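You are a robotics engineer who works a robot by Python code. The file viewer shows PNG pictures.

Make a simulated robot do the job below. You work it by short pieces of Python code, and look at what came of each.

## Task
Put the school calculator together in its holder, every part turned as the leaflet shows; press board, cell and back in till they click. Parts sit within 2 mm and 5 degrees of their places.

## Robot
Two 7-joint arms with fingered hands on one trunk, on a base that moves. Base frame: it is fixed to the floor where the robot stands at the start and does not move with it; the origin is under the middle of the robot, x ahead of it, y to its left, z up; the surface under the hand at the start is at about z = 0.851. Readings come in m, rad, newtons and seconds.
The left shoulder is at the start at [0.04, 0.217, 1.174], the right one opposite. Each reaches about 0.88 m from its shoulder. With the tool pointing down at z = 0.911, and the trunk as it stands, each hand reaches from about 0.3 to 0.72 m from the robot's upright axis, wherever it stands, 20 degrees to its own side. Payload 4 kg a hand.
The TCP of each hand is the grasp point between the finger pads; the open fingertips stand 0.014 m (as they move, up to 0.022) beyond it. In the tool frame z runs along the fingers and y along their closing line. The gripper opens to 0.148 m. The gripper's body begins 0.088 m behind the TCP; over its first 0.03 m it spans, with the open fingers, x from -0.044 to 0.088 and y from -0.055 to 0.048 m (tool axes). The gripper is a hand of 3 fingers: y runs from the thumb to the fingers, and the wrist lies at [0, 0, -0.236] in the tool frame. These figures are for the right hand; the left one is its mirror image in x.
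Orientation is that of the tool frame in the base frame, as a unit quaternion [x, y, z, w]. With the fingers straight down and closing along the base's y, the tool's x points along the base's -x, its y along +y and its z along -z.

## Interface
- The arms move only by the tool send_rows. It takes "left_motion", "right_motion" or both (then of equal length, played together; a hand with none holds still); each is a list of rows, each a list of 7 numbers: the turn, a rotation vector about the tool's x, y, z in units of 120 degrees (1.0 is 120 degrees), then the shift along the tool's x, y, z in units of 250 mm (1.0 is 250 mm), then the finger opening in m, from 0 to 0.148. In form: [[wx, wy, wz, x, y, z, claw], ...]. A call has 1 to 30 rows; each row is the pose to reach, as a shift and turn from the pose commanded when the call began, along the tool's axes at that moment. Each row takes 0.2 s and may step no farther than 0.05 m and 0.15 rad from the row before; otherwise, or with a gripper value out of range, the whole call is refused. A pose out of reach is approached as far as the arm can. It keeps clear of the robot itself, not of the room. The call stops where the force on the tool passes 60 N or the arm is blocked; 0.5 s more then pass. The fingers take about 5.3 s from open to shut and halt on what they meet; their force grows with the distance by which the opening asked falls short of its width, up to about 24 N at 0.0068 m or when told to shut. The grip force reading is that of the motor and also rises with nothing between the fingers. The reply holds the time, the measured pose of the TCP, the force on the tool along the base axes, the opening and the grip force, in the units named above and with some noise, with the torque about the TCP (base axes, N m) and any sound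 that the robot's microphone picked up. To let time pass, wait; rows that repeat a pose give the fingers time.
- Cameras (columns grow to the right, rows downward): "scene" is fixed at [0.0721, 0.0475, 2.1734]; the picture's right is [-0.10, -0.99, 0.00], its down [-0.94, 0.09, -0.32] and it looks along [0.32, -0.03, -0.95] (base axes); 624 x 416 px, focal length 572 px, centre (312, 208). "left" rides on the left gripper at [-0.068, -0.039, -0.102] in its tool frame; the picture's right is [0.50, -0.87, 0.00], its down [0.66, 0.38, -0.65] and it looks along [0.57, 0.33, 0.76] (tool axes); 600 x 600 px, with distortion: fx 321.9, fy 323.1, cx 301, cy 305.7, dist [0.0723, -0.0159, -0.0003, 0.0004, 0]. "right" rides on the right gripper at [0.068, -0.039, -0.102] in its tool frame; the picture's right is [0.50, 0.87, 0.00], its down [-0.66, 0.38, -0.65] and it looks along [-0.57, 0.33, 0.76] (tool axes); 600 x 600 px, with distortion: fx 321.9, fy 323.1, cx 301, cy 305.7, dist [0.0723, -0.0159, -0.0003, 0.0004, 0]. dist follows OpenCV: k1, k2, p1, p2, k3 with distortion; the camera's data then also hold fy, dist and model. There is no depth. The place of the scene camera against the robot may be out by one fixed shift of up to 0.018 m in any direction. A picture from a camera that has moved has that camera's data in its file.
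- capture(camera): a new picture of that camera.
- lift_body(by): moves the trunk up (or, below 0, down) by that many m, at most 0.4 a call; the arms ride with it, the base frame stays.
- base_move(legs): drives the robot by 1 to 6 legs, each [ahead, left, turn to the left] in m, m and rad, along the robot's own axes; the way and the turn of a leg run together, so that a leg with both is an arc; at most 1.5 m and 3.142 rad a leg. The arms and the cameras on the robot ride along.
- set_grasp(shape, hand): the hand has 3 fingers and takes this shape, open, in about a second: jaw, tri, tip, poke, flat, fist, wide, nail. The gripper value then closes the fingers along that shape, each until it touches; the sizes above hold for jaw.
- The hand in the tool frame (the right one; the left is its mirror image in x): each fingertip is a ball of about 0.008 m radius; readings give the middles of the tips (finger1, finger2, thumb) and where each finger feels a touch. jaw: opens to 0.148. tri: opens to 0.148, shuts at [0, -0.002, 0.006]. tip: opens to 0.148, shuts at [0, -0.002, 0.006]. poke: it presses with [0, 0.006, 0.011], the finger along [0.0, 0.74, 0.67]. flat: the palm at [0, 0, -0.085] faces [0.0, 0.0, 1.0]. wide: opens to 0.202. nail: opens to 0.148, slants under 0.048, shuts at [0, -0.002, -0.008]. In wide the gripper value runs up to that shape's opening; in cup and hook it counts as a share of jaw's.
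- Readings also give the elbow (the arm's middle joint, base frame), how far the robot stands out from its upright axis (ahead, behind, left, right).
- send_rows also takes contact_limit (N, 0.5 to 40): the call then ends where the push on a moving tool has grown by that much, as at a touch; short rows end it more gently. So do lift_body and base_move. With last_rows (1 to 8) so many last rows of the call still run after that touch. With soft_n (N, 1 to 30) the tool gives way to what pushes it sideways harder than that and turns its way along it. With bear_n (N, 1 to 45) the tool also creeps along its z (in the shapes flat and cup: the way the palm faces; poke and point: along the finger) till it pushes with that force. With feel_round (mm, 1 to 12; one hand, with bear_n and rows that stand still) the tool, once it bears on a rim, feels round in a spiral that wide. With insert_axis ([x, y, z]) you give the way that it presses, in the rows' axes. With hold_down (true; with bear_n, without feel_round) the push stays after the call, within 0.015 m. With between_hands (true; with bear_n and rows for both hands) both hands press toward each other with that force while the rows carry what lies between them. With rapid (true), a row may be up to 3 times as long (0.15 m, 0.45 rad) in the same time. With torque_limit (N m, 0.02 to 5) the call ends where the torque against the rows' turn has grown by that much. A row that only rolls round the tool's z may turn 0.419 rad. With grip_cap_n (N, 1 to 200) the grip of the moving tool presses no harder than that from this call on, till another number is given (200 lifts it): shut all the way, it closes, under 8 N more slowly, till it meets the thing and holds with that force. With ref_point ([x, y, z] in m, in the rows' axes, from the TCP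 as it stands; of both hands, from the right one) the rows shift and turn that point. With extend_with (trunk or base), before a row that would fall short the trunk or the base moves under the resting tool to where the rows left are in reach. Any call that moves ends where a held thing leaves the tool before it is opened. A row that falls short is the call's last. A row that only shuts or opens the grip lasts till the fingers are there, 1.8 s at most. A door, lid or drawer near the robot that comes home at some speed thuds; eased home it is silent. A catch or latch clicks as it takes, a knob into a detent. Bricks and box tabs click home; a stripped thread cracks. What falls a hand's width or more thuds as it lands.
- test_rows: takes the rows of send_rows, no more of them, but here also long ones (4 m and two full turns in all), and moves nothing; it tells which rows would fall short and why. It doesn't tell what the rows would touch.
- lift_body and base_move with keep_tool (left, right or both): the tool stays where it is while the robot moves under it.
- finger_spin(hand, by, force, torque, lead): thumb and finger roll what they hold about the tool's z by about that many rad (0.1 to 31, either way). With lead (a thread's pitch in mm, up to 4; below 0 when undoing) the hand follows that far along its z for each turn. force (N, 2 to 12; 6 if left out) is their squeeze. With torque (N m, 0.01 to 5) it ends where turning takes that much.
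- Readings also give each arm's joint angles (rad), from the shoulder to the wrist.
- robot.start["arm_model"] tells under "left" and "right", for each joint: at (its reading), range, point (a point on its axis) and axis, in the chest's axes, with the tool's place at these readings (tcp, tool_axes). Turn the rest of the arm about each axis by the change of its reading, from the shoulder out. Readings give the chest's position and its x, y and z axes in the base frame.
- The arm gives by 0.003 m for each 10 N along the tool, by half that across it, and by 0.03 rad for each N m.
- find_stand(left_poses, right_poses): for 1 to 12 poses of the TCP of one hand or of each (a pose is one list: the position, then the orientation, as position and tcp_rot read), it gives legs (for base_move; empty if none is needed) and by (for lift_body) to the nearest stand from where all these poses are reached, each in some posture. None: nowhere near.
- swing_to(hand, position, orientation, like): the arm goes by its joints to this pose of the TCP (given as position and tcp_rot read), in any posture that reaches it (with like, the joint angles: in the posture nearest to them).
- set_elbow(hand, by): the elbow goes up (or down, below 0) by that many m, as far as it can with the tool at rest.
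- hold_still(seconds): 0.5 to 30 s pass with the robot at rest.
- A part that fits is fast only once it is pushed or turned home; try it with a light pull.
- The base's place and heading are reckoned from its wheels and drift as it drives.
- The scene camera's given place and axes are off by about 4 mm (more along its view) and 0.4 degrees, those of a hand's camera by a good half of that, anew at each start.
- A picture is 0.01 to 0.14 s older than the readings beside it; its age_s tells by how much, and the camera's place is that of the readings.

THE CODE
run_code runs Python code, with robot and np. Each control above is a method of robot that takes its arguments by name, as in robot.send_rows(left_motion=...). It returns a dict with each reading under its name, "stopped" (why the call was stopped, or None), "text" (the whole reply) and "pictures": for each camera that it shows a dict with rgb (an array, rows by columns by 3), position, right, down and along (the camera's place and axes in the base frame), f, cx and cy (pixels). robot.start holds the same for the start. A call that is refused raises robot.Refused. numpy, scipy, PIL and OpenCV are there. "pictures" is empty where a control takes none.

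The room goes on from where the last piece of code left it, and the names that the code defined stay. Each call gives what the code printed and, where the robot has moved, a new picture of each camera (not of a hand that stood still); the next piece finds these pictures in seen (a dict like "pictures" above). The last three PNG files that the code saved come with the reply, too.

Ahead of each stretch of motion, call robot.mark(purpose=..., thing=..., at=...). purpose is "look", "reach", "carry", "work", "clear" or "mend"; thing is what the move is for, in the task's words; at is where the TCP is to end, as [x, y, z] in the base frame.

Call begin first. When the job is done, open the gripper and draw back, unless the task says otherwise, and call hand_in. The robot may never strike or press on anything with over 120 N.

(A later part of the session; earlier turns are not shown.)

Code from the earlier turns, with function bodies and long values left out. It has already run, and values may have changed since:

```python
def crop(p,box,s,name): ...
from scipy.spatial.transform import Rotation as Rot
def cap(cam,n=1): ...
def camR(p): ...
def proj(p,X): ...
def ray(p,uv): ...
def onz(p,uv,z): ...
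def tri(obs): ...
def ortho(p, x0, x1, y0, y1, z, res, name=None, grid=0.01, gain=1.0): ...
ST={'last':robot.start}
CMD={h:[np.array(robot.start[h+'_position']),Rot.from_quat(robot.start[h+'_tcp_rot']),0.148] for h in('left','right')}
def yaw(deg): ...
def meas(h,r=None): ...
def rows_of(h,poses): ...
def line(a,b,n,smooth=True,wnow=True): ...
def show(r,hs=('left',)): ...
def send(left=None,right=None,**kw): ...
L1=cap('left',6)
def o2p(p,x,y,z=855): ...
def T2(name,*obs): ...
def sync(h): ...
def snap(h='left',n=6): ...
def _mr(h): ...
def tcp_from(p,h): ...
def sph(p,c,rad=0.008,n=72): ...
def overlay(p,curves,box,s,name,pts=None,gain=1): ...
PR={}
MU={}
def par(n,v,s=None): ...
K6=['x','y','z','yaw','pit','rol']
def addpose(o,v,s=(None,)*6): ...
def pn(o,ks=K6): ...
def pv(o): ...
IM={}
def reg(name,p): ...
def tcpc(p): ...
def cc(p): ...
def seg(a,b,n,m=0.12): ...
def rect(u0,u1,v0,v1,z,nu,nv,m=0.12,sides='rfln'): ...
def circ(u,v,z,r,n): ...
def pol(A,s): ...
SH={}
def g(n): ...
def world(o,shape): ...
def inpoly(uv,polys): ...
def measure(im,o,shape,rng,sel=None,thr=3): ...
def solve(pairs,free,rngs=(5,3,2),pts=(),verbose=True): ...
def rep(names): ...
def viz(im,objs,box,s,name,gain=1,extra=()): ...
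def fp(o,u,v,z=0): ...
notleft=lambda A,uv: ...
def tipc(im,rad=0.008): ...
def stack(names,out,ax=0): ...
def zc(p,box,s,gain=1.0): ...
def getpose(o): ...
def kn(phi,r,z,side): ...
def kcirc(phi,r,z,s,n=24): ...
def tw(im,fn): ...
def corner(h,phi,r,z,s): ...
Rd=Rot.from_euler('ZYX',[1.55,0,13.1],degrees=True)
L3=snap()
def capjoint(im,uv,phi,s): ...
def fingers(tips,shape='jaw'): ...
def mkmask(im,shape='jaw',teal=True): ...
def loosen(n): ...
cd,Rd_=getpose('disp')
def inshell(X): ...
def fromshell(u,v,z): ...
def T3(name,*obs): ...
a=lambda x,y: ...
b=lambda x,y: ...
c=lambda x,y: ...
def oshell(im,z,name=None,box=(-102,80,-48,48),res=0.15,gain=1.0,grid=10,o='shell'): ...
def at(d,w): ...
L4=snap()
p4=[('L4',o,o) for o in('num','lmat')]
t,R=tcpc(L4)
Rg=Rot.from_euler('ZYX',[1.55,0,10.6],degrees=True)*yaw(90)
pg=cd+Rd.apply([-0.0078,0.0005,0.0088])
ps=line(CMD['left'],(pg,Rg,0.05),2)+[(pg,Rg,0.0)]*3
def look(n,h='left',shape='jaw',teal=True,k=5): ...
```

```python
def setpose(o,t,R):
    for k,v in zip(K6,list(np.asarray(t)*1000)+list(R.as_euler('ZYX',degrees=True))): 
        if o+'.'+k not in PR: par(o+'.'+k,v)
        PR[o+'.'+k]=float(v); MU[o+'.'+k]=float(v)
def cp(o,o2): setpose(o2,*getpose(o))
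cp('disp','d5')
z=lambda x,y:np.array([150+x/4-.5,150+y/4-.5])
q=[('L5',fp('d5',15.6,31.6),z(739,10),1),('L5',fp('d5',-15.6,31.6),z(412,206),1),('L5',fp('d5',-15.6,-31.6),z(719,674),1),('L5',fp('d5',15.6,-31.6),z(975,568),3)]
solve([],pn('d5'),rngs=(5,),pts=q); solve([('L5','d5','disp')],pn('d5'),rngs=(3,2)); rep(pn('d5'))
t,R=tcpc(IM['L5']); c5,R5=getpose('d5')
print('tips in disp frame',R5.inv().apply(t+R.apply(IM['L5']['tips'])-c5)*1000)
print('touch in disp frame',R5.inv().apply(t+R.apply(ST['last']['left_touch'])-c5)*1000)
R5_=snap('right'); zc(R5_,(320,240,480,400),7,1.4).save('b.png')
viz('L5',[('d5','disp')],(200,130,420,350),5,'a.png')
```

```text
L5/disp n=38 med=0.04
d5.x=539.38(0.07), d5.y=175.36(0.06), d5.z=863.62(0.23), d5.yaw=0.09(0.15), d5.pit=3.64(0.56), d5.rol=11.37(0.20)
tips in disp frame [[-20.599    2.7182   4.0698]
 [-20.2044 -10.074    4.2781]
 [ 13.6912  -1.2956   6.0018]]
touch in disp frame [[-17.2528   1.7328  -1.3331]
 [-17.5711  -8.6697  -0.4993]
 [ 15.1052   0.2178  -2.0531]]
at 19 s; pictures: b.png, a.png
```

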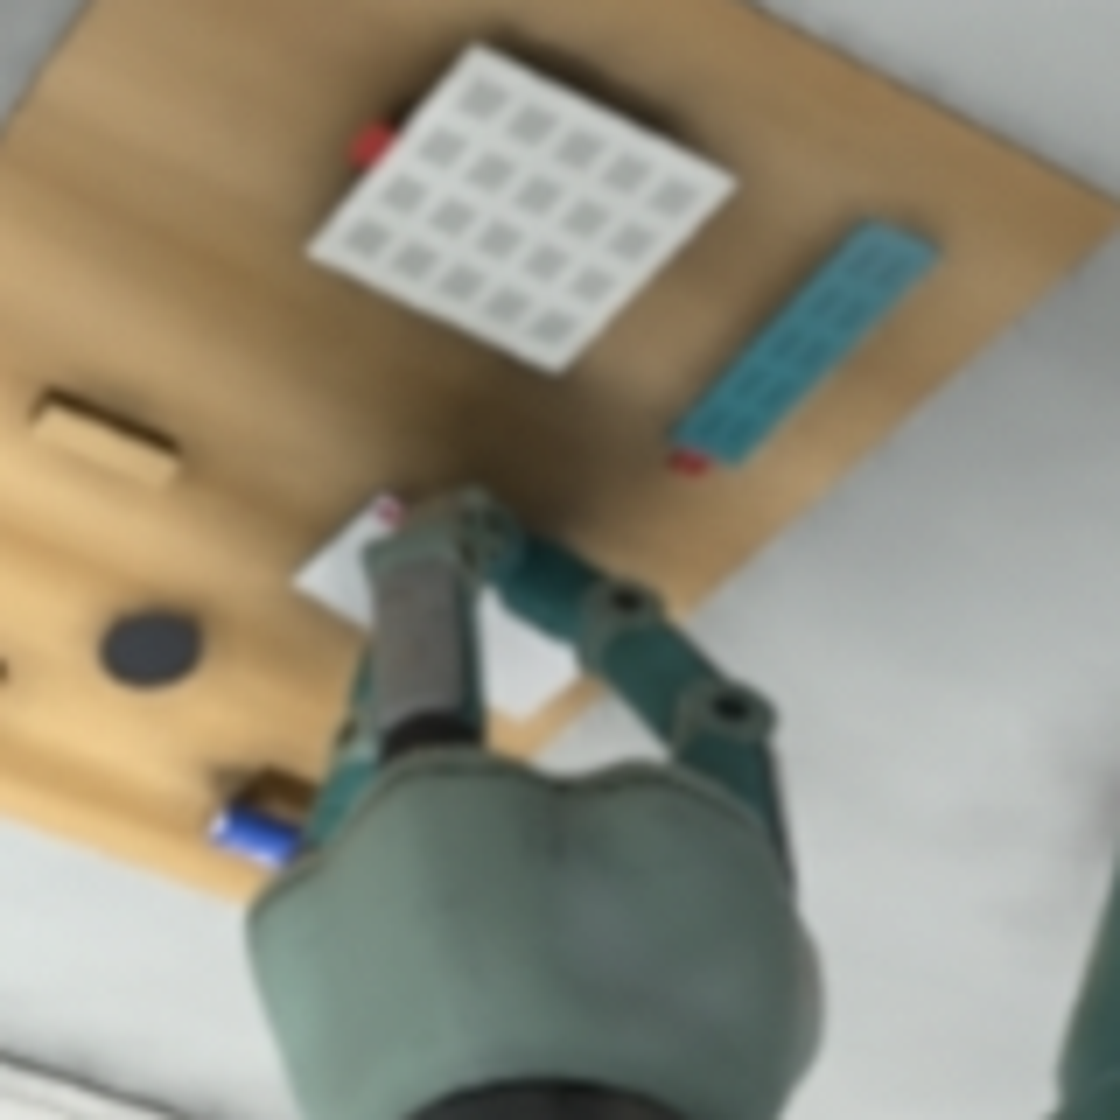

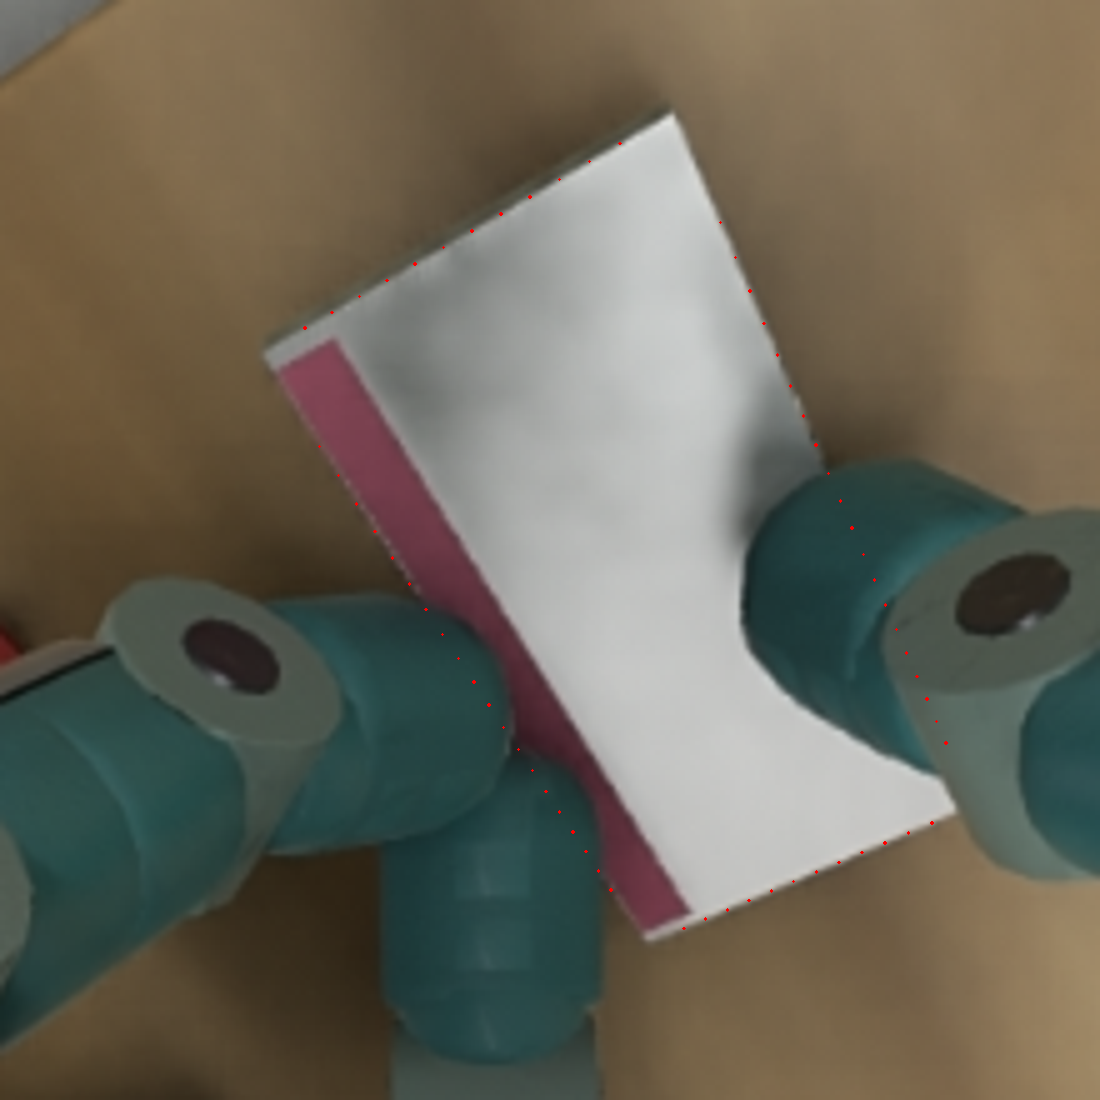

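```python
robot.mark(purpose='mend',thing='display',at=[0.527,0.167,0.91])
p0=np.array([0.5262,0.1718,0.8725]); CMD['left']=[p0,Rg,0.0]
ps=[(p0+[-0.0015,0,0.0003],Rg,0.0),(p0+[-0.003,0,0.0008],Rg,0.0),(p0+[-0.004,0,0.003],Rg,0.0),(p0+[-0.004,-0.001,0.008],Rg,0.0)]
ps+=line(ps[-1],(np.array([0.527,0.167,0.912]),Rg,0.06),5)
r=send(left=ps)
r=robot.set_grasp(shape='nail',hand='left'); ST['last']=r; show(r)
look('L6',shape='nail',teal=False); p6=[('L6',o,o) for o in('num','lmat','disc')]; solve(p6,pn('L6')); rep(pn('L6'))
cp('disp','d6'); PR['d6.x']+=1.5; solve([('L6','d6','disp')],pn('d6'),rngs=(8,4,2)); rep(pn('d6'))
viz('L6',[('d6','disp'),('disc','disc')],(80,100,520,450),3.5,'a.png')
```

```text
t 21.4 stopped: None
left pos [0.5272 0.168  0.9125] ypr [ 91.3  -10.55   0.04] cmd [0.527 0.167 0.912] F [-0.9, 0.9, -1.0] T [0.0, -0.04, -0.01] w 0.0601 g 0.1
  tips [[-0.0332, 0.0194, 0.0062], [0.0335, 0.0185, 0.0058], [0.0002, -0.0374, 0.0057]]
   left joints allow a turn about the tool's z of : [3.665, -2.793]
t 22.3 stopped: None
left pos [0.5273 0.1682 0.9122] ypr [ 91.3  -10.55   0.04] cmd [0.527 0.167 0.912] F [-0.1, -0.6, -0.8] T [0.01, -0.01, -0.01] w 0.1403 g 0.1
  tips [[-0.0701, 0.0404, 0.0051], [0.0706, 0.0401, 0.0059], [-0.0003, -0.0815, 0.0073]]
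L6/num n=223 med=0.08; L6/lmat n=63 med=0.06; L6/disc n=35 med=0.19
L6.x=-0.31(0.07), L6.y=-0.01(0.05), L6.z=-0.75(0.06), L6.yaw=0.07(0.02), L6.pit=0.08(0.04), L6.rol=-0.07(0.04)
L6/disp n=64 med=0.04
d6.x=539.80(0.07), d6.y=177.17(0.05), d6.z=862.99(0.38), d6.yaw=-2.94(0.18), d6.pit=25.40(0.49), d6.rol=-0.13(0.57)
at 22 s; pictures: scene, left, a.png
```

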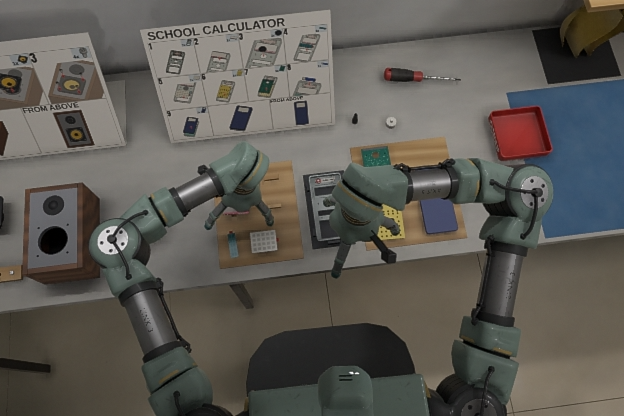

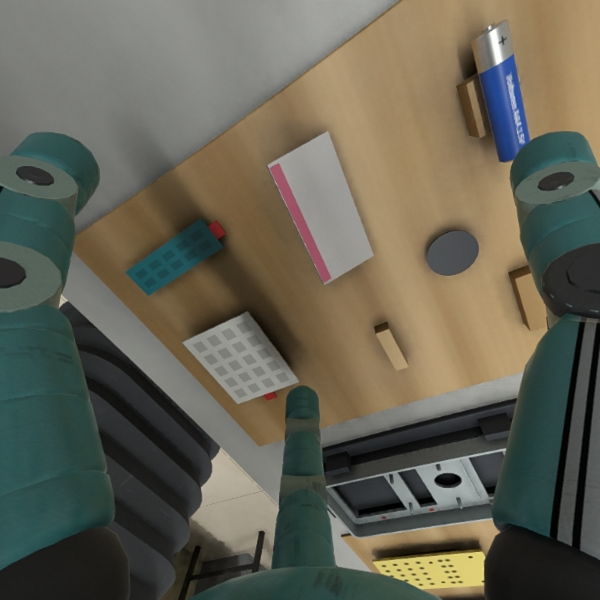

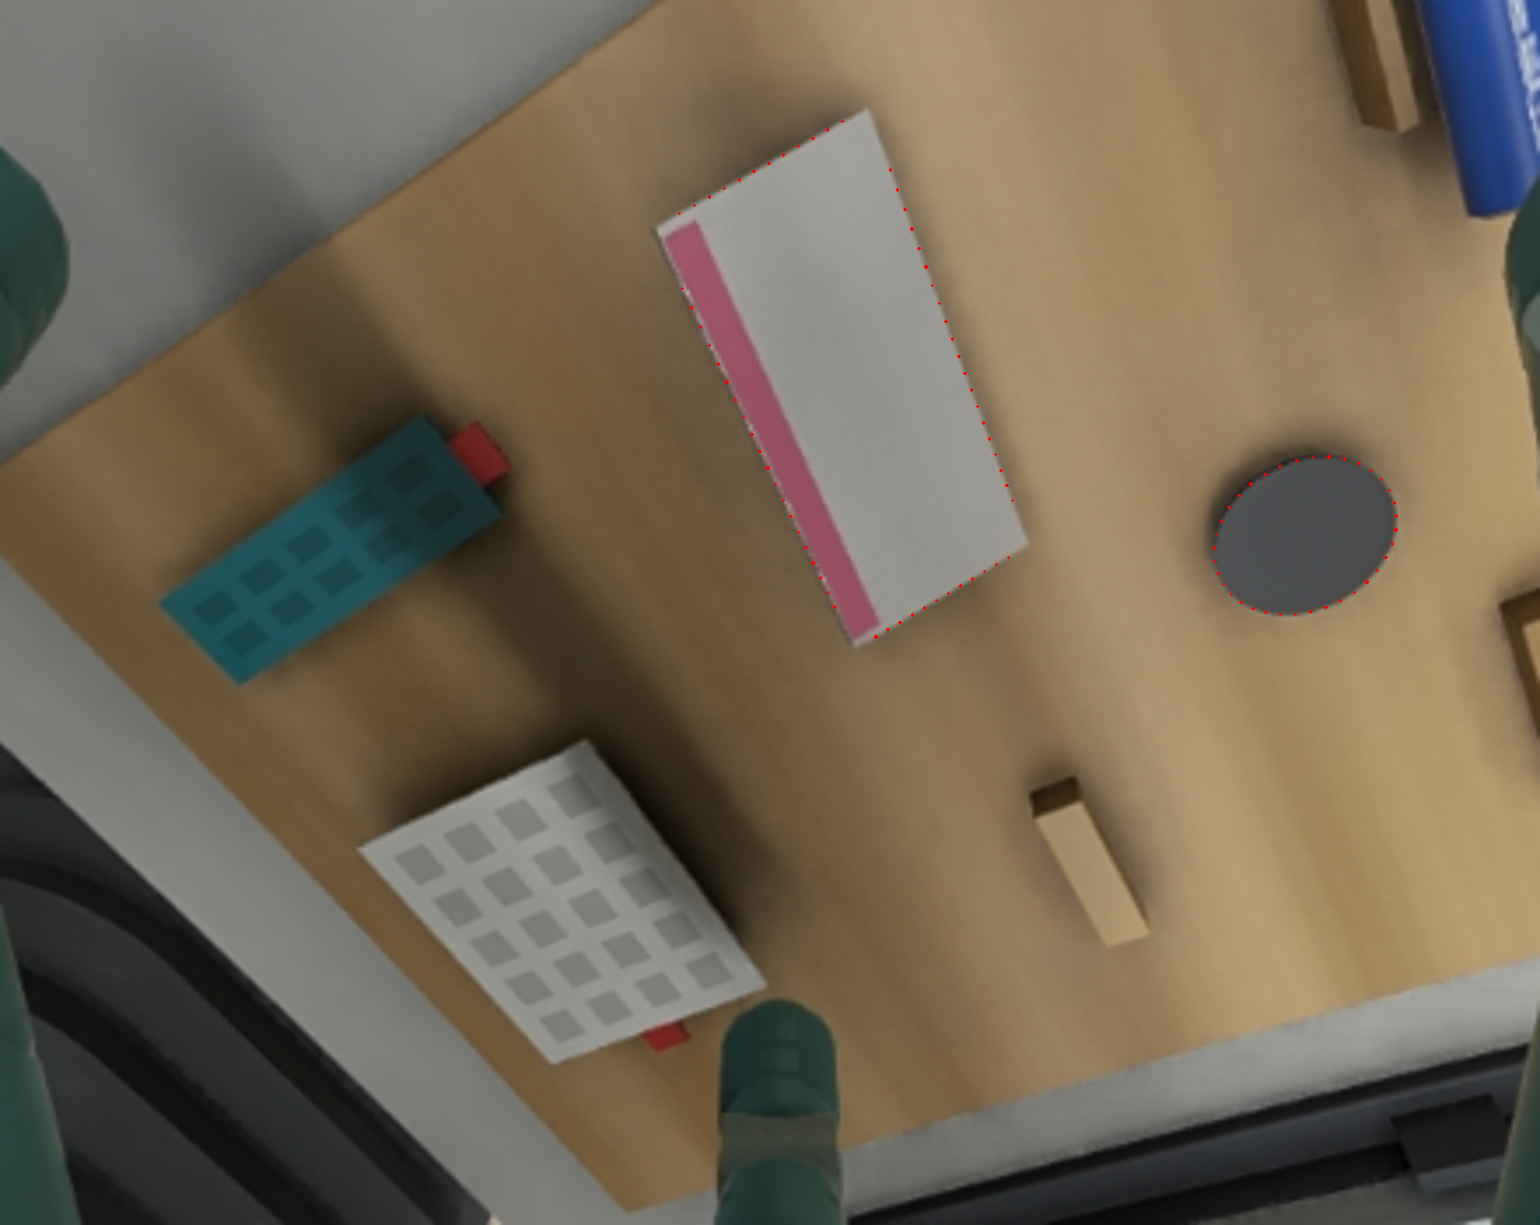

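```python
look('R6','right',teal=False); solve([('R6',o,o) for o in('num','lmat','shell')],pn('R6')); rep(pn('R6'))
zc(IM['R6'],(315,280,425,370),12,1.3).save('a.png')
def TW(name,*obs):
    X,e=tri([(cc(i),np.array(uv,float)) for i,uv in obs]); print(name,np.round(X*1000,1),e)
f6=lambda x,y:(80+x/3.5-.5,100+y/3.5-.5)
print(onz(cc('L4'),z(955,924),0.8531),onz(cc('L4'),z(1017,905),0.8531))
for h in(0.857,0.859,0.861): print(h,onz(cc('L4'),z(964,966),h),onz(cc('L4'),z(1028,946),h))
ortho(cc('R6'),0.49,0.6,0.12,0.24,0.8531,0.00012,'b.png',gain=1.4)
```

```text
R6/num n=215 med=0.11; R6/lmat n=114 med=0.17; R6/shell n=174 med=0.21
R6.x=-0.44(0.30), R6.y=-0.51(0.31), R6.z=0.60(0.32), R6.yaw=0.11(0.04), R6.pit=0.15(0.06), R6.rol=-0.04(0.06)
[0.5351 0.0992 0.8531] [0.5433 0.0994 0.8531]
0.857 [0.5345 0.0957 0.857 ] [0.5428 0.0961 0.857 ]
0.859 [0.5349 0.0976 0.859 ] [0.5431 0.098  0.859 ]
0.861 [0.5353 0.0995 0.861 ] [0.5434 0.0999 0.861 ]
at 22 s; pictures: a.png, b.png
```

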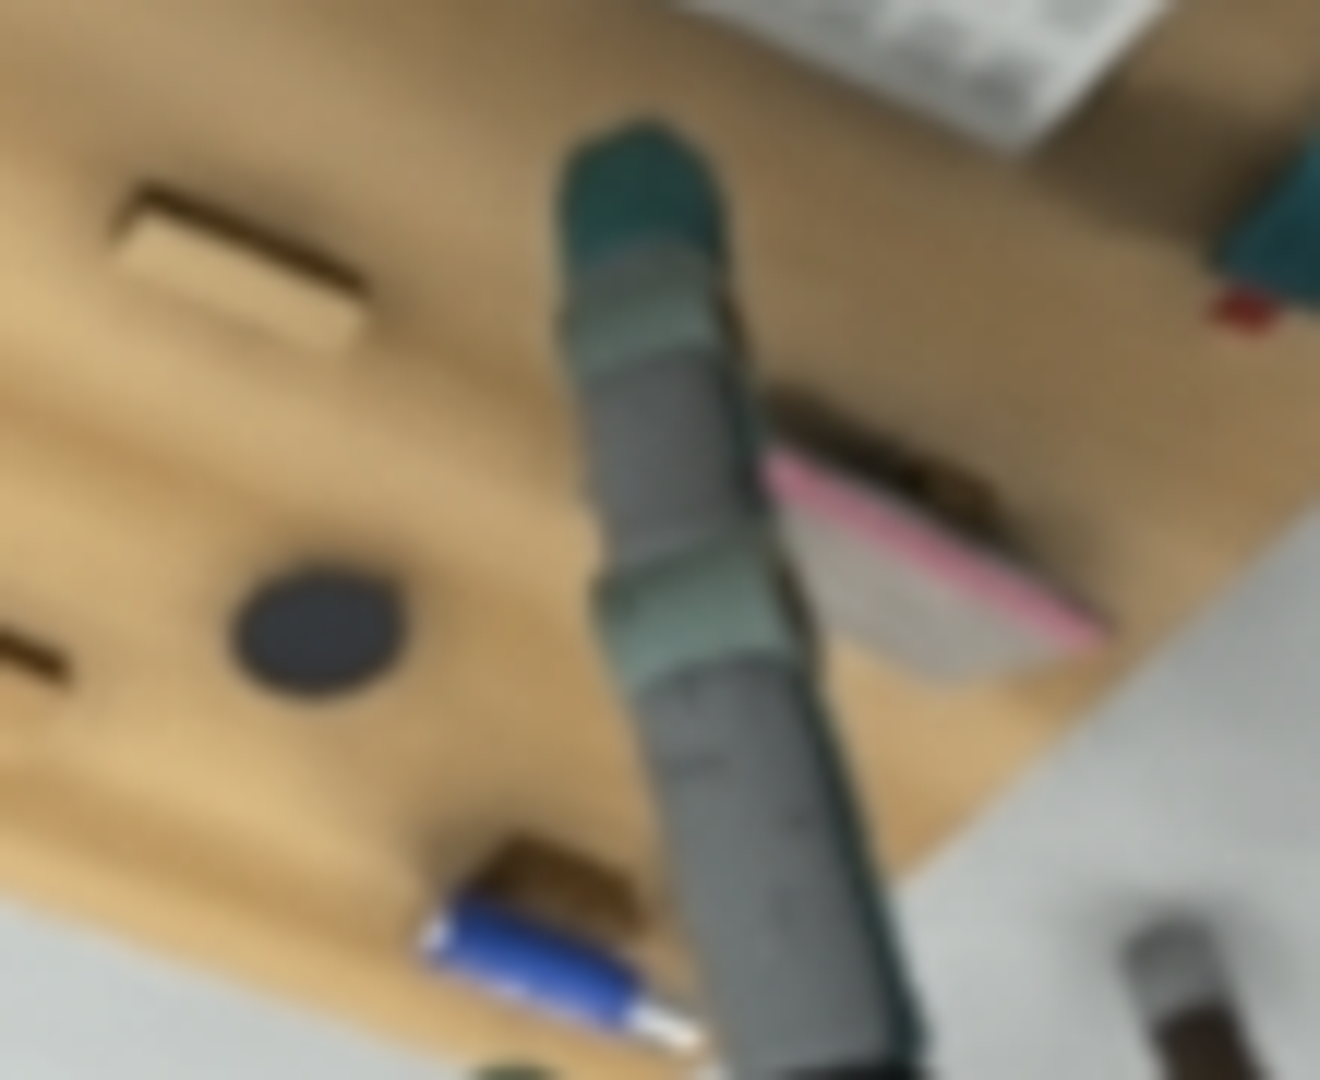

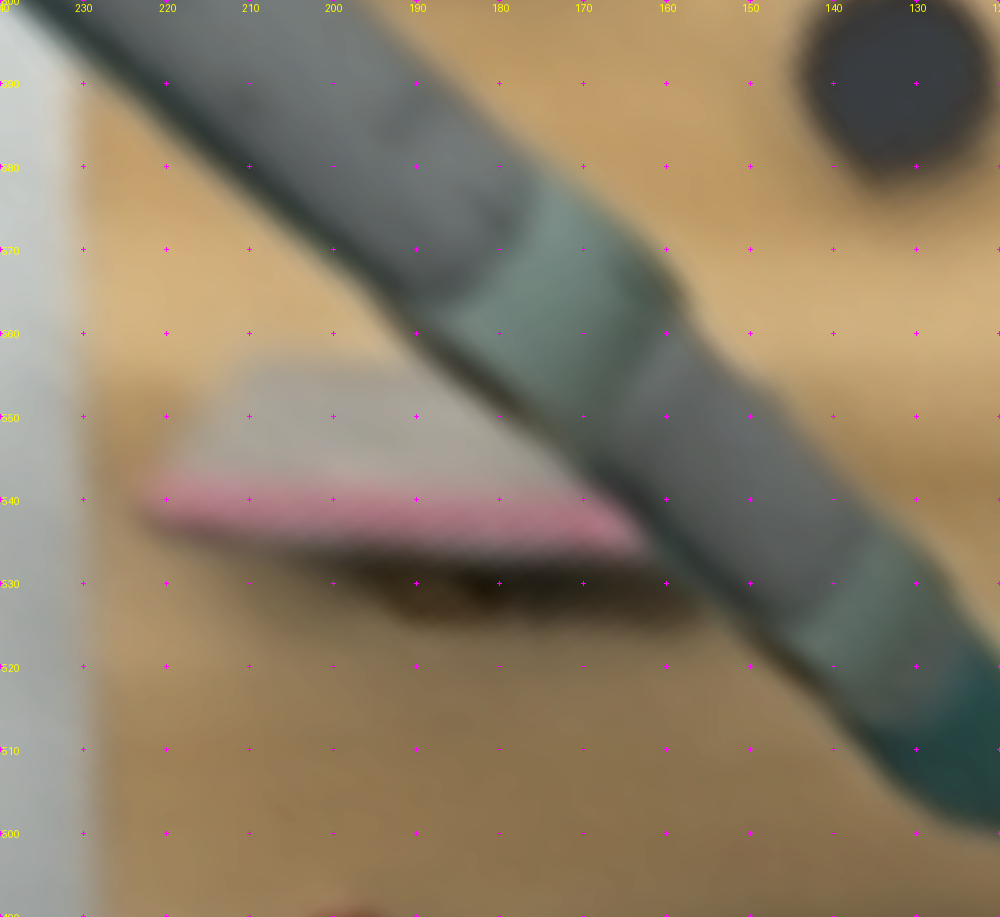

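```python
robot.mark(purpose='mend',thing='display',at=[0.549,0.177,0.862])
CMD['left']=[*tcpc(IM['L6']),0.148]
Ru=yaw(89)
ps=line(CMD['left'],(np.array([0.530,0.177,0.895]),Ru,0.054),11)+line((np.array([0.530,0.177,0.895]),Ru,0.054),(np.array([0.5305,0.177,0.872]),Ru,0.054),6)
r=send(left=ps,contact_limit=4)
look('L7',shape='nail'); solve([('L7',o,o) for o in('num','lmat')],pn('L7')); rep(pn('L7'))
print(tcpc(IM['L7'])[0])
viz('L7',[('d6','disp')],(100,130,500,430),4,'a.png',extra=tipc('L7'))
look('R7','right',teal=False); zc(IM['R7'],(315,265,445,385),10,1.5).save('b.png')
```

```text
t 26.2 stopped: None
left pos [0.5293 0.1762 0.8726] ypr [89.11  0.    0.16] cmd [0.5305 0.177  0.872 ] F [-0.2, 0.5, -0.1] T [0.0, -0.01, 0.0] w 0.0539 g 0.1
  tips [[-0.03, 0.0174, -0.0044], [0.0296, 0.0174, -0.0036], [-0.0002, -0.0353, -0.004]]
   left joints allow a turn about the tool's z of : [3.491, -2.967]
L7/num n=198 med=0.06; L7/lmat n=39 med=0.14
L7.x=0.06(0.15), L7.y=-0.41(0.04), L7.z=0.03(0.15), L7.yaw=0.17(0.05), L7.pit=-0.05(0.04), L7.rol=0.13(0.05)
[0.5303 0.176  0.8722]
at 26 s; pictures: scene, left, a.png, b.png
```

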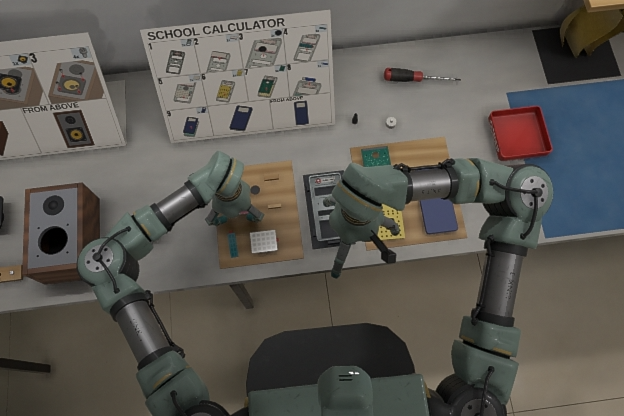

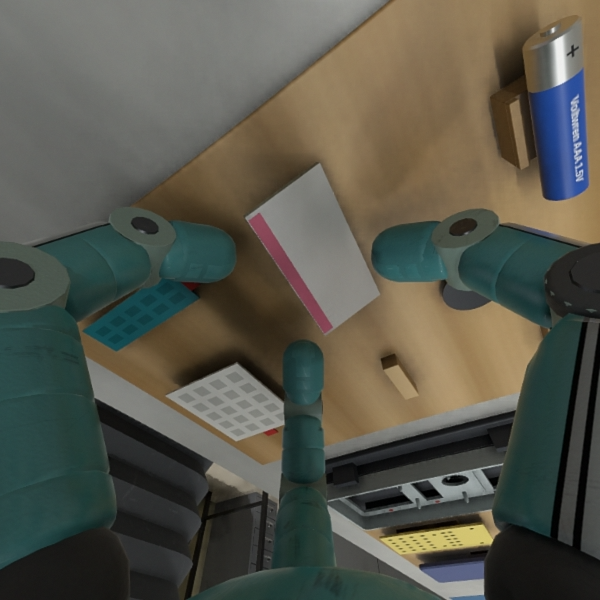

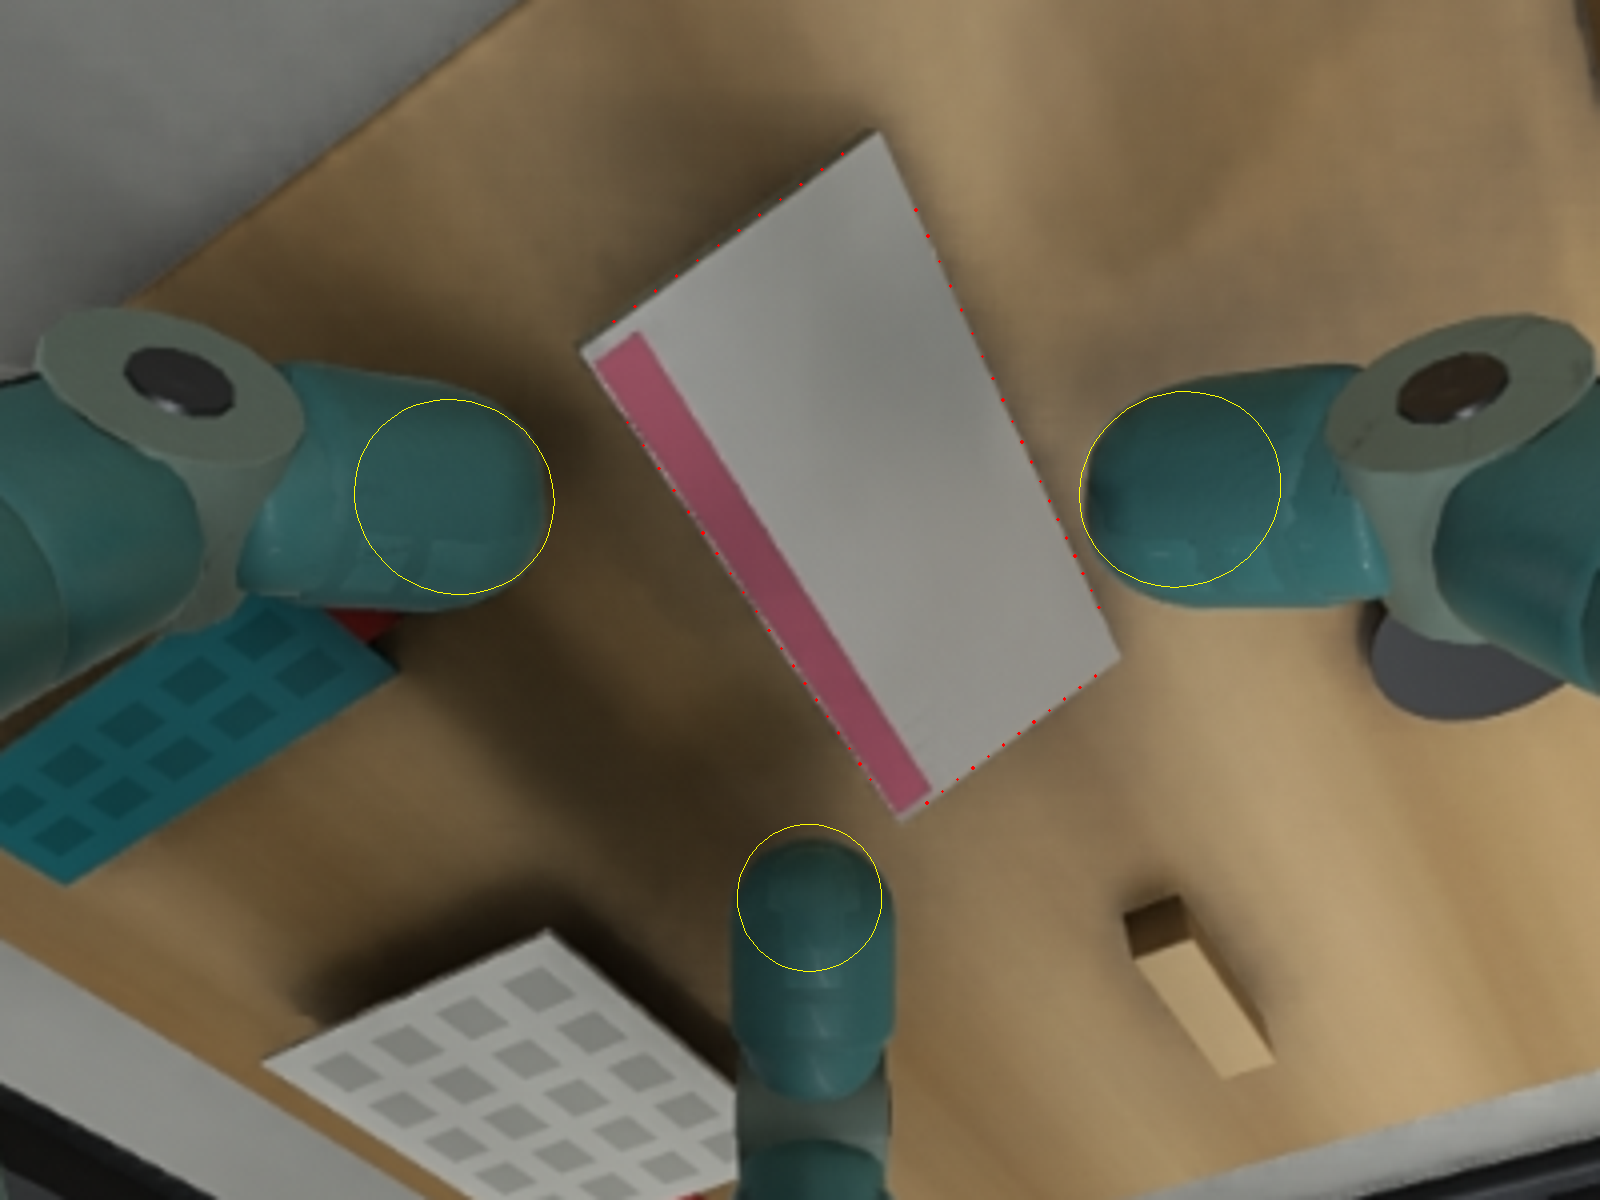

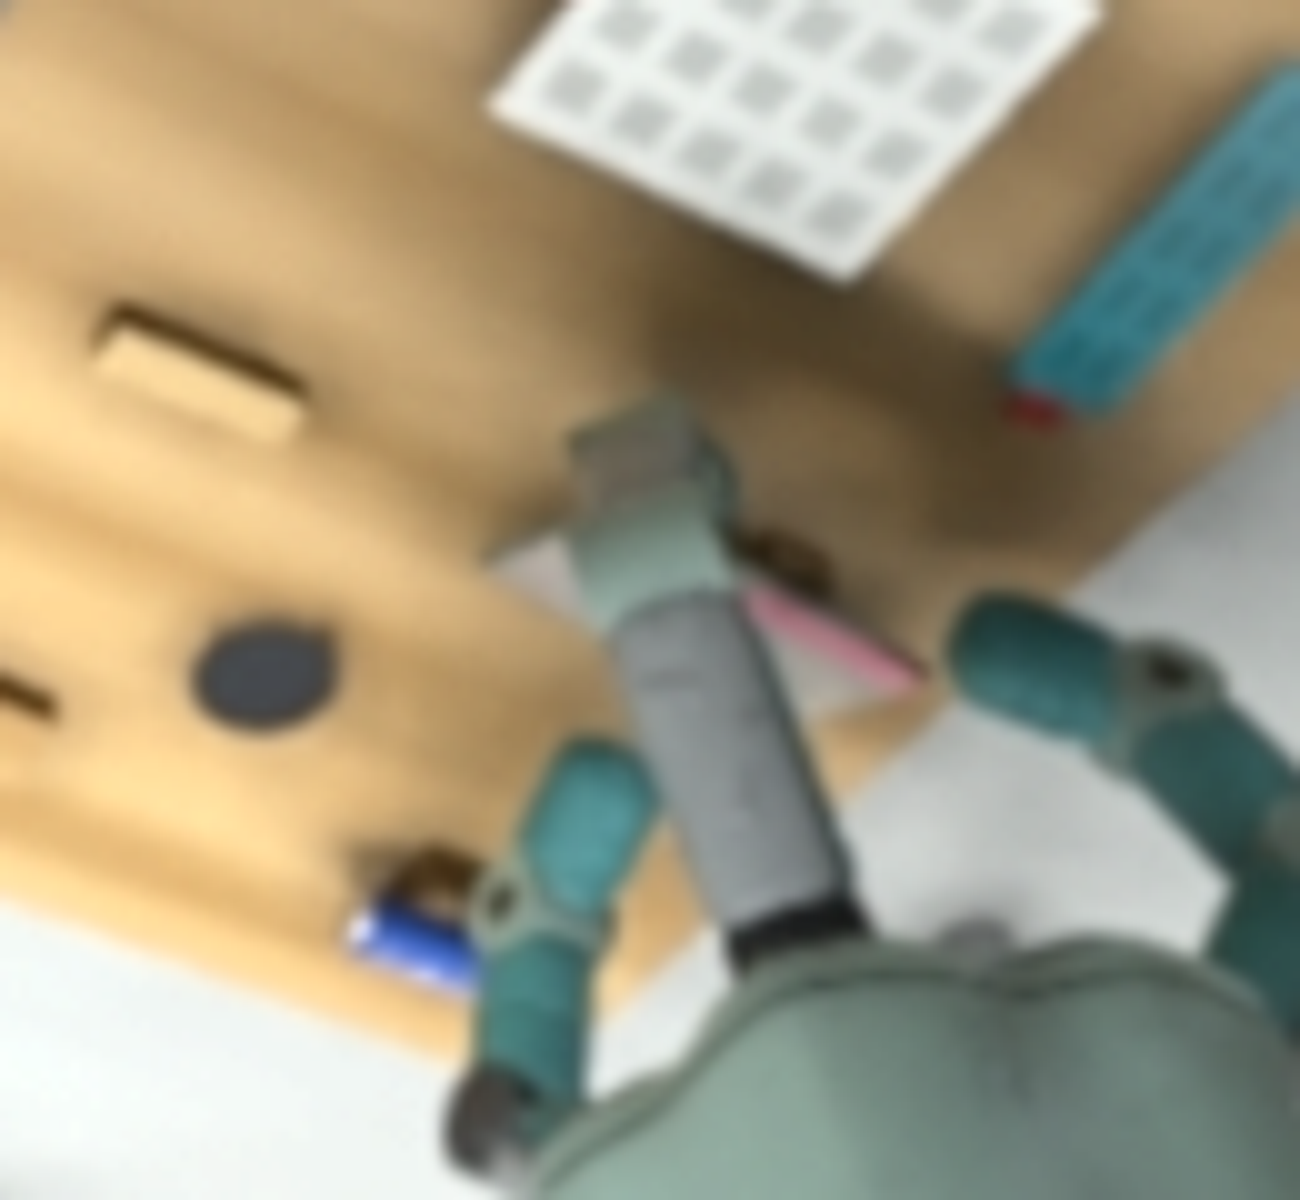

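```python
par('ce.r',5.2); par('ce.l0',-22); par('ce.l1',21.5); par('ce.b',11.5)
def cellshape(im,o):
    key='cell:'+im+':'+o
    def f():
        t,R=getpose(o); c=R.inv().apply(cc(im)['position']-t)*1000; r=g('ce.r')
        d=np.array([c[0],c[2]]); D=np.linalg.norm(d); a0=np.arctan2(d[1],d[0]); da=np.arccos(r/D); out=[]
        for a in(a0+da,a0-da): out.append(seg((r*np.cos(a),g('ce.l0'),r*np.sin(a)),(r*np.cos(a),g('ce.b'),r*np.sin(a)),16,0.05))
        a=a0+np.linspace(-1,1,9)
        for v in(g('ce.l0'),g('ce.b')): out.append(np.stack([r*np.cos(a),0*a+v,r*np.sin(a),-np.sin(a),0*a,np.cos(a)],1))
        return pol(np.vstack(out),0)
    SH[key]=f; return key
addpose('cell',[617,188,870,1.55,0,0])
cpairs=[(i,'cell',cellshape(i,'cell')) for i in('L1','L2','L3','L7','R0')]
solve(cpairs,pn('cell',K6[:4])+['ce.r','ce.l0'],rngs=(8,5,3,2)); rep(pn('cell')+['ce.r','ce.l0'])
for n,v in dict(a=9.3,b=30.4,pu=6.7,pv=11.07,su=2.1,sv=3.65).items(): par('st.'+n,v)
SH['strip']=lambda: np.vstack([pol(rect(-g('st.a'),g('st.a'),-g('st.b'),g('st.b'),0,8,20),0),pol(np.vstack([rect(i*g('st.pu')-g('st.su'),i*g('st.pu')+g('st.su'),j*g('st.pv')-g('st.sv'),j*g('st.pv')+g('st.sv'),0,2,3,0.33) for i in(-.5,.5) for j in range(-2,3)]),-1)])
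c_=onz(cc('L1'),o2p(L1,451.5,195),0.8576); addpose('strip',[c_[0]*1000,c_[1]*1000,857.6,94.5,0,0])
sp=[(i,'strip','strip') for i in('L1','L6','R0')]; sd_=['st.'+k for k in('a','b','pu','pv','su','sv')]
solve(sp,pn('strip',K6[:4]),rngs=(2.5,2)); solve(sp,pn('strip')+sd_,rngs=(1.5,)); rep(pn('strip')+sd_)
viz('L7',[('cell','cell:L7:cell'),('strip','strip')],(60,0,600,400),3,'a.png')
print('knuckle',capjoint('L7',(100+1452/4-.5,130+388/4-.5),270,-8.4),capjoint('L7',(100+178/4-.5,130+381/4-.5),150,8.4))
```

```text
L1/cell:L1:cell n=47 med=0.15; L2/cell:L2:cell n=50 med=0.13; L3/cell:L3:cell n=50 med=0.21; L7/cell:L7:cell n=50 med=0.48; R0/cell:R0:cell n=34 med=0.57
cell.x=616.52(0.03), cell.y=186.77(0.03), cell.z=868.54(0.08), cell.yaw=1.79(0.07), cell.pit=0.00(0.00), cell.rol=0.00(0.00), ce.r=5.30(0.01), ce.l0=-21.44(0.05)
L1/strip n=156 med=0.13; L6/strip n=142 med=0.21; R0/strip n=131 med=0.28
L1/strip n=156 med=0.06; L6/strip n=142 med=0.07; R0/strip n=131 med=0.25
strip.x=451.32(0.06), strip.y=191.71(0.02), strip.z=858.41(0.10), strip.yaw=95.13(0.06), strip.pit=0.33(0.56), strip.rol=0.06(0.27), st.a=9.12(0.03), st.b=30.15(0.09), st.pu=6.52(0.04), st.pv=11.09(0.04), st.su=2.01(0.02), st.sv=3.69(0.03)
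knuckle [ 53.7284 -18.0596] [ 54.1736 -17.6459]
at 26 s; pictures: a.png
```

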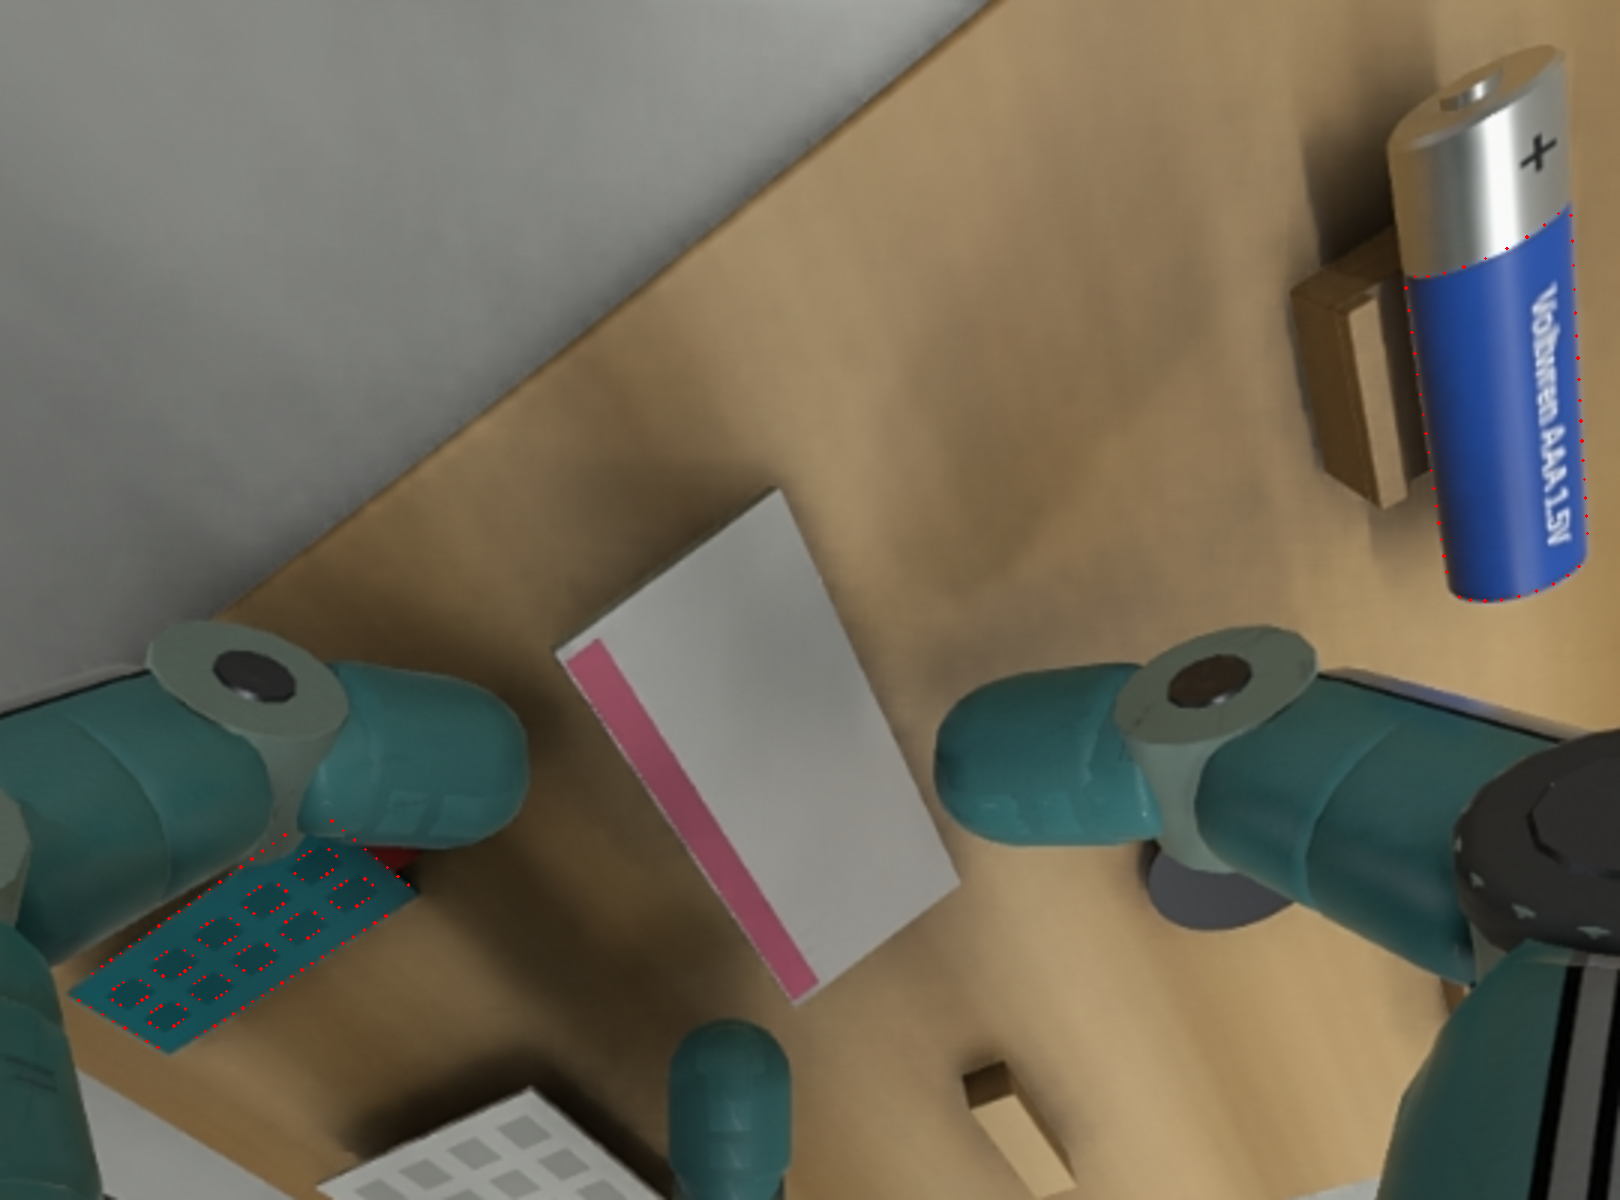

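```python
CMD['left']=[*tcpc(IM['L7']),0.054]
def P3(x,y,z): return np.array([x,y,z])/1000.
w=0.049
ps=line(CMD['left'],(P3(530.5,177.2,860.3),Ru,w),5)
ps+=line(ps[-1],(P3(537,177.2,857.6),Ru,w),4,False); ps+=line(ps[-1],(P3(546,177.2,855.8),Ru,w),6,False)
r=send(left=ps,contact_limit=3)
look('L8',shape='nail'); solve([('L8',o,o) for o in('num','lmat')],pn('L8')); rep(pn('L8'))
print(tcpc(IM['L8'])[0])
viz('L8',[],(130,150,480,420),4,'a.png',extra=tipc('L8'))
```

```text
t 29.5 stopped: None
left pos [0.5447 0.1781 0.8557] ypr [88.7   0.41  0.24] cmd [0.546  0.1772 0.8558] F [0.0, -0.1, 0.2] T [0.03, 0.0, 0.02] w 0.0494 g 0.0
  tips [[-0.0277, 0.0157, -0.007], [0.0283, 0.0159, -0.007], [0.0004, -0.0319, -0.0067]]
   left joints allow a turn about the tool's z of : [3.491, -2.967]
L8/num n=189 med=0.06; L8/lmat n=30 med=0.19
L8.x=0.18(0.18), L8.y=-1.23(0.06), L8.z=-0.94(0.15), L8.yaw=-0.11(0.05), L8.pit=0.02(0.04), L8.rol=0.04(0.05)
[0.5458 0.1766 0.8546]
at 30 s; pictures: scene, left, a.png
```

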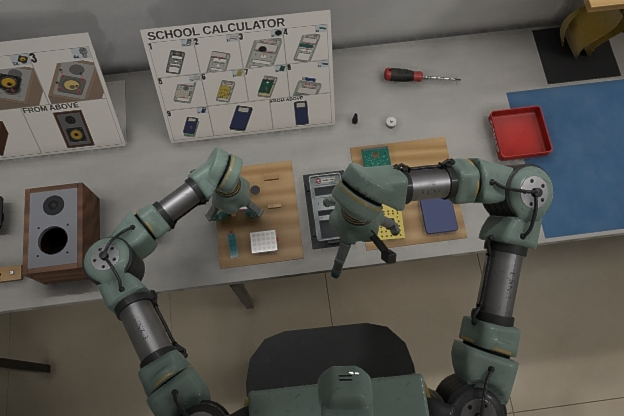

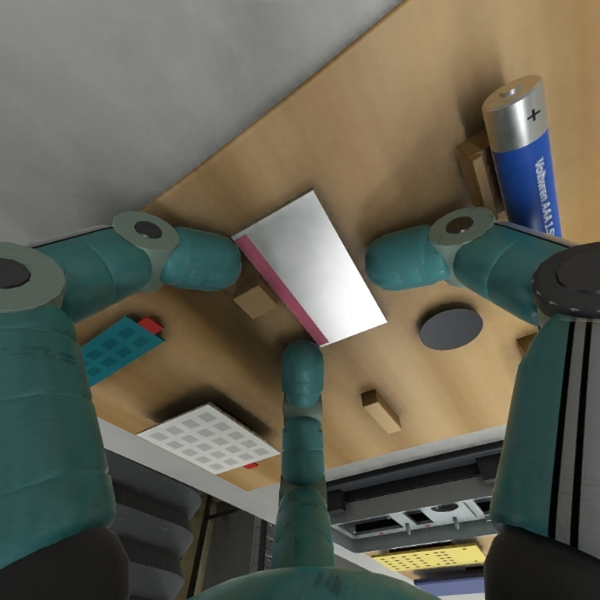

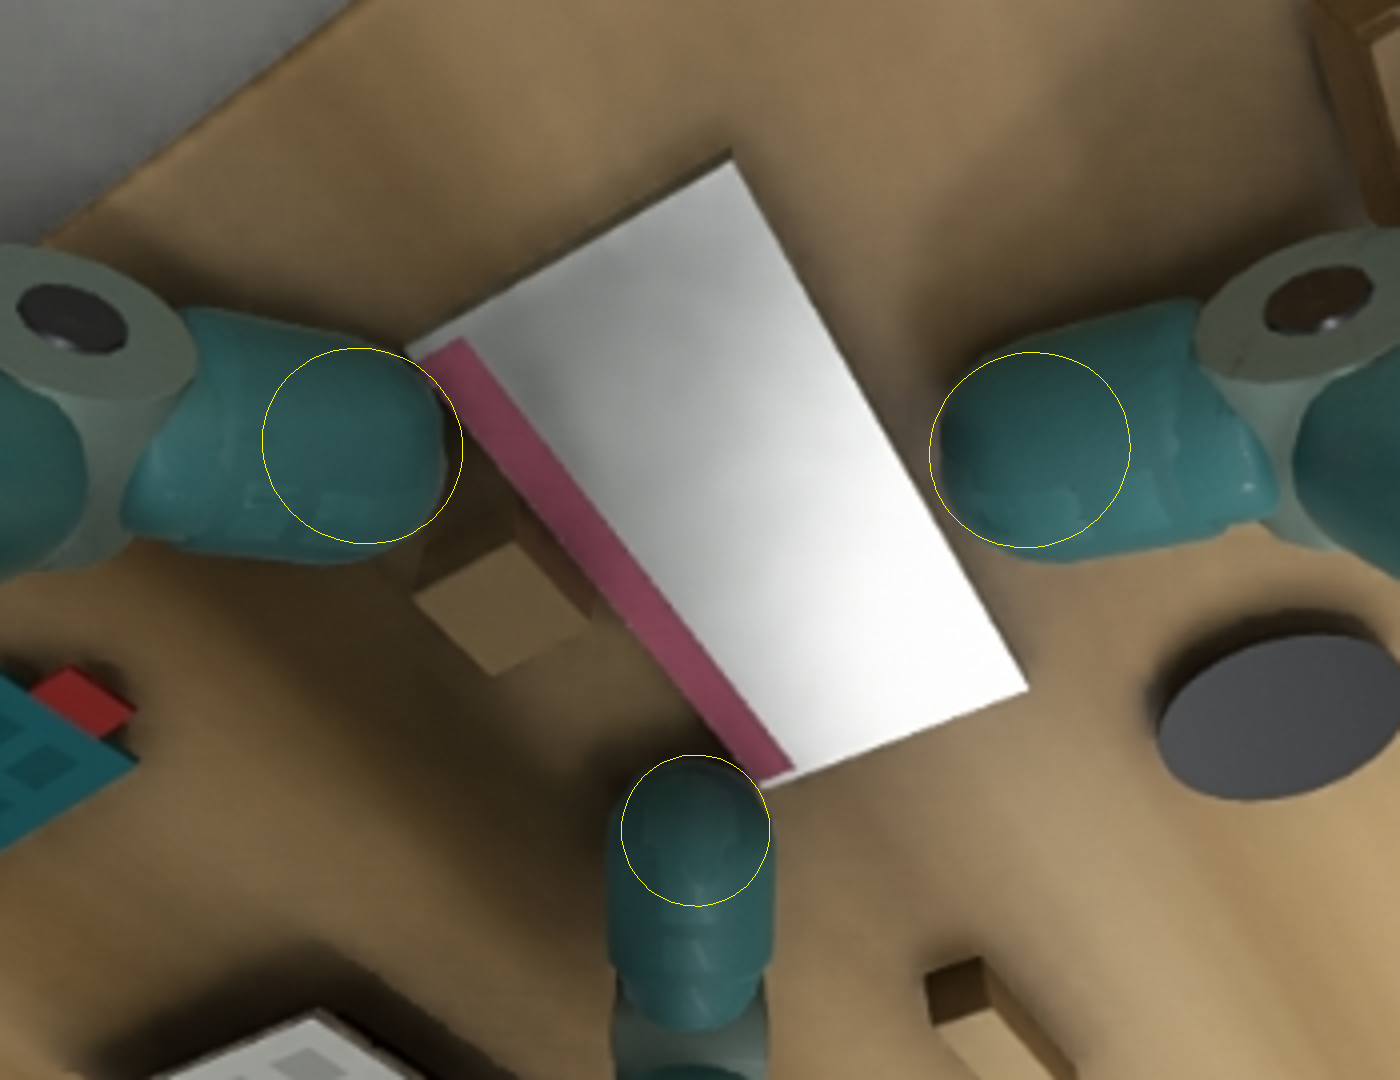

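```python
def fitrect(im,o,shape,corners,a,b,init,rngs=(3,2)):
    setpose(o,*init)
    q=[(im,fp(o,a*sa,b*sb),np.array(uv),1) for (sa,sb),uv in corners.items()]
    solve([],pn(o),rngs=(5,),pts=q,verbose=False); solve([(im,o,shape)],pn(o),rngs=rngs); rep(pn(o))
def zz(x0,y0,s): return lambda x,y:np.array([x0+x/s-.5,y0+y/s-.5])
z=zz(130,150,4)
fitrect('L8','d8','disp',{(1,1):z(733,160),(1,-1):z(1029,688),(-1,-1):z(762,789),(-1,1):z(405,349)},15.6,31.6,(P3(553,177,856),Rot.identity()))
def tipsin(im,o):
    t,R=tcpc(IM[im]); c5,R5=getpose(o); return np.round(R5.inv().apply(t+R.apply(IM[im]['tips'])-c5)*1000,1)
print(tipsin('L8','d8'))
```

```text
L8/disp n=60 med=0.06
d8.x=551.75(0.06), d8.y=176.24(0.12), d8.z=856.21(0.21), d8.yaw=-0.98(0.09), d8.pit=-0.14(0.34), d8.rol=-0.07(0.20)
[[-21.4  28.1   5.4]
 [-22.  -27.9   5.6]
 [ 26.   -0.4   4.9]]
at 30 s; pictures: none, as the robot has not moved
```

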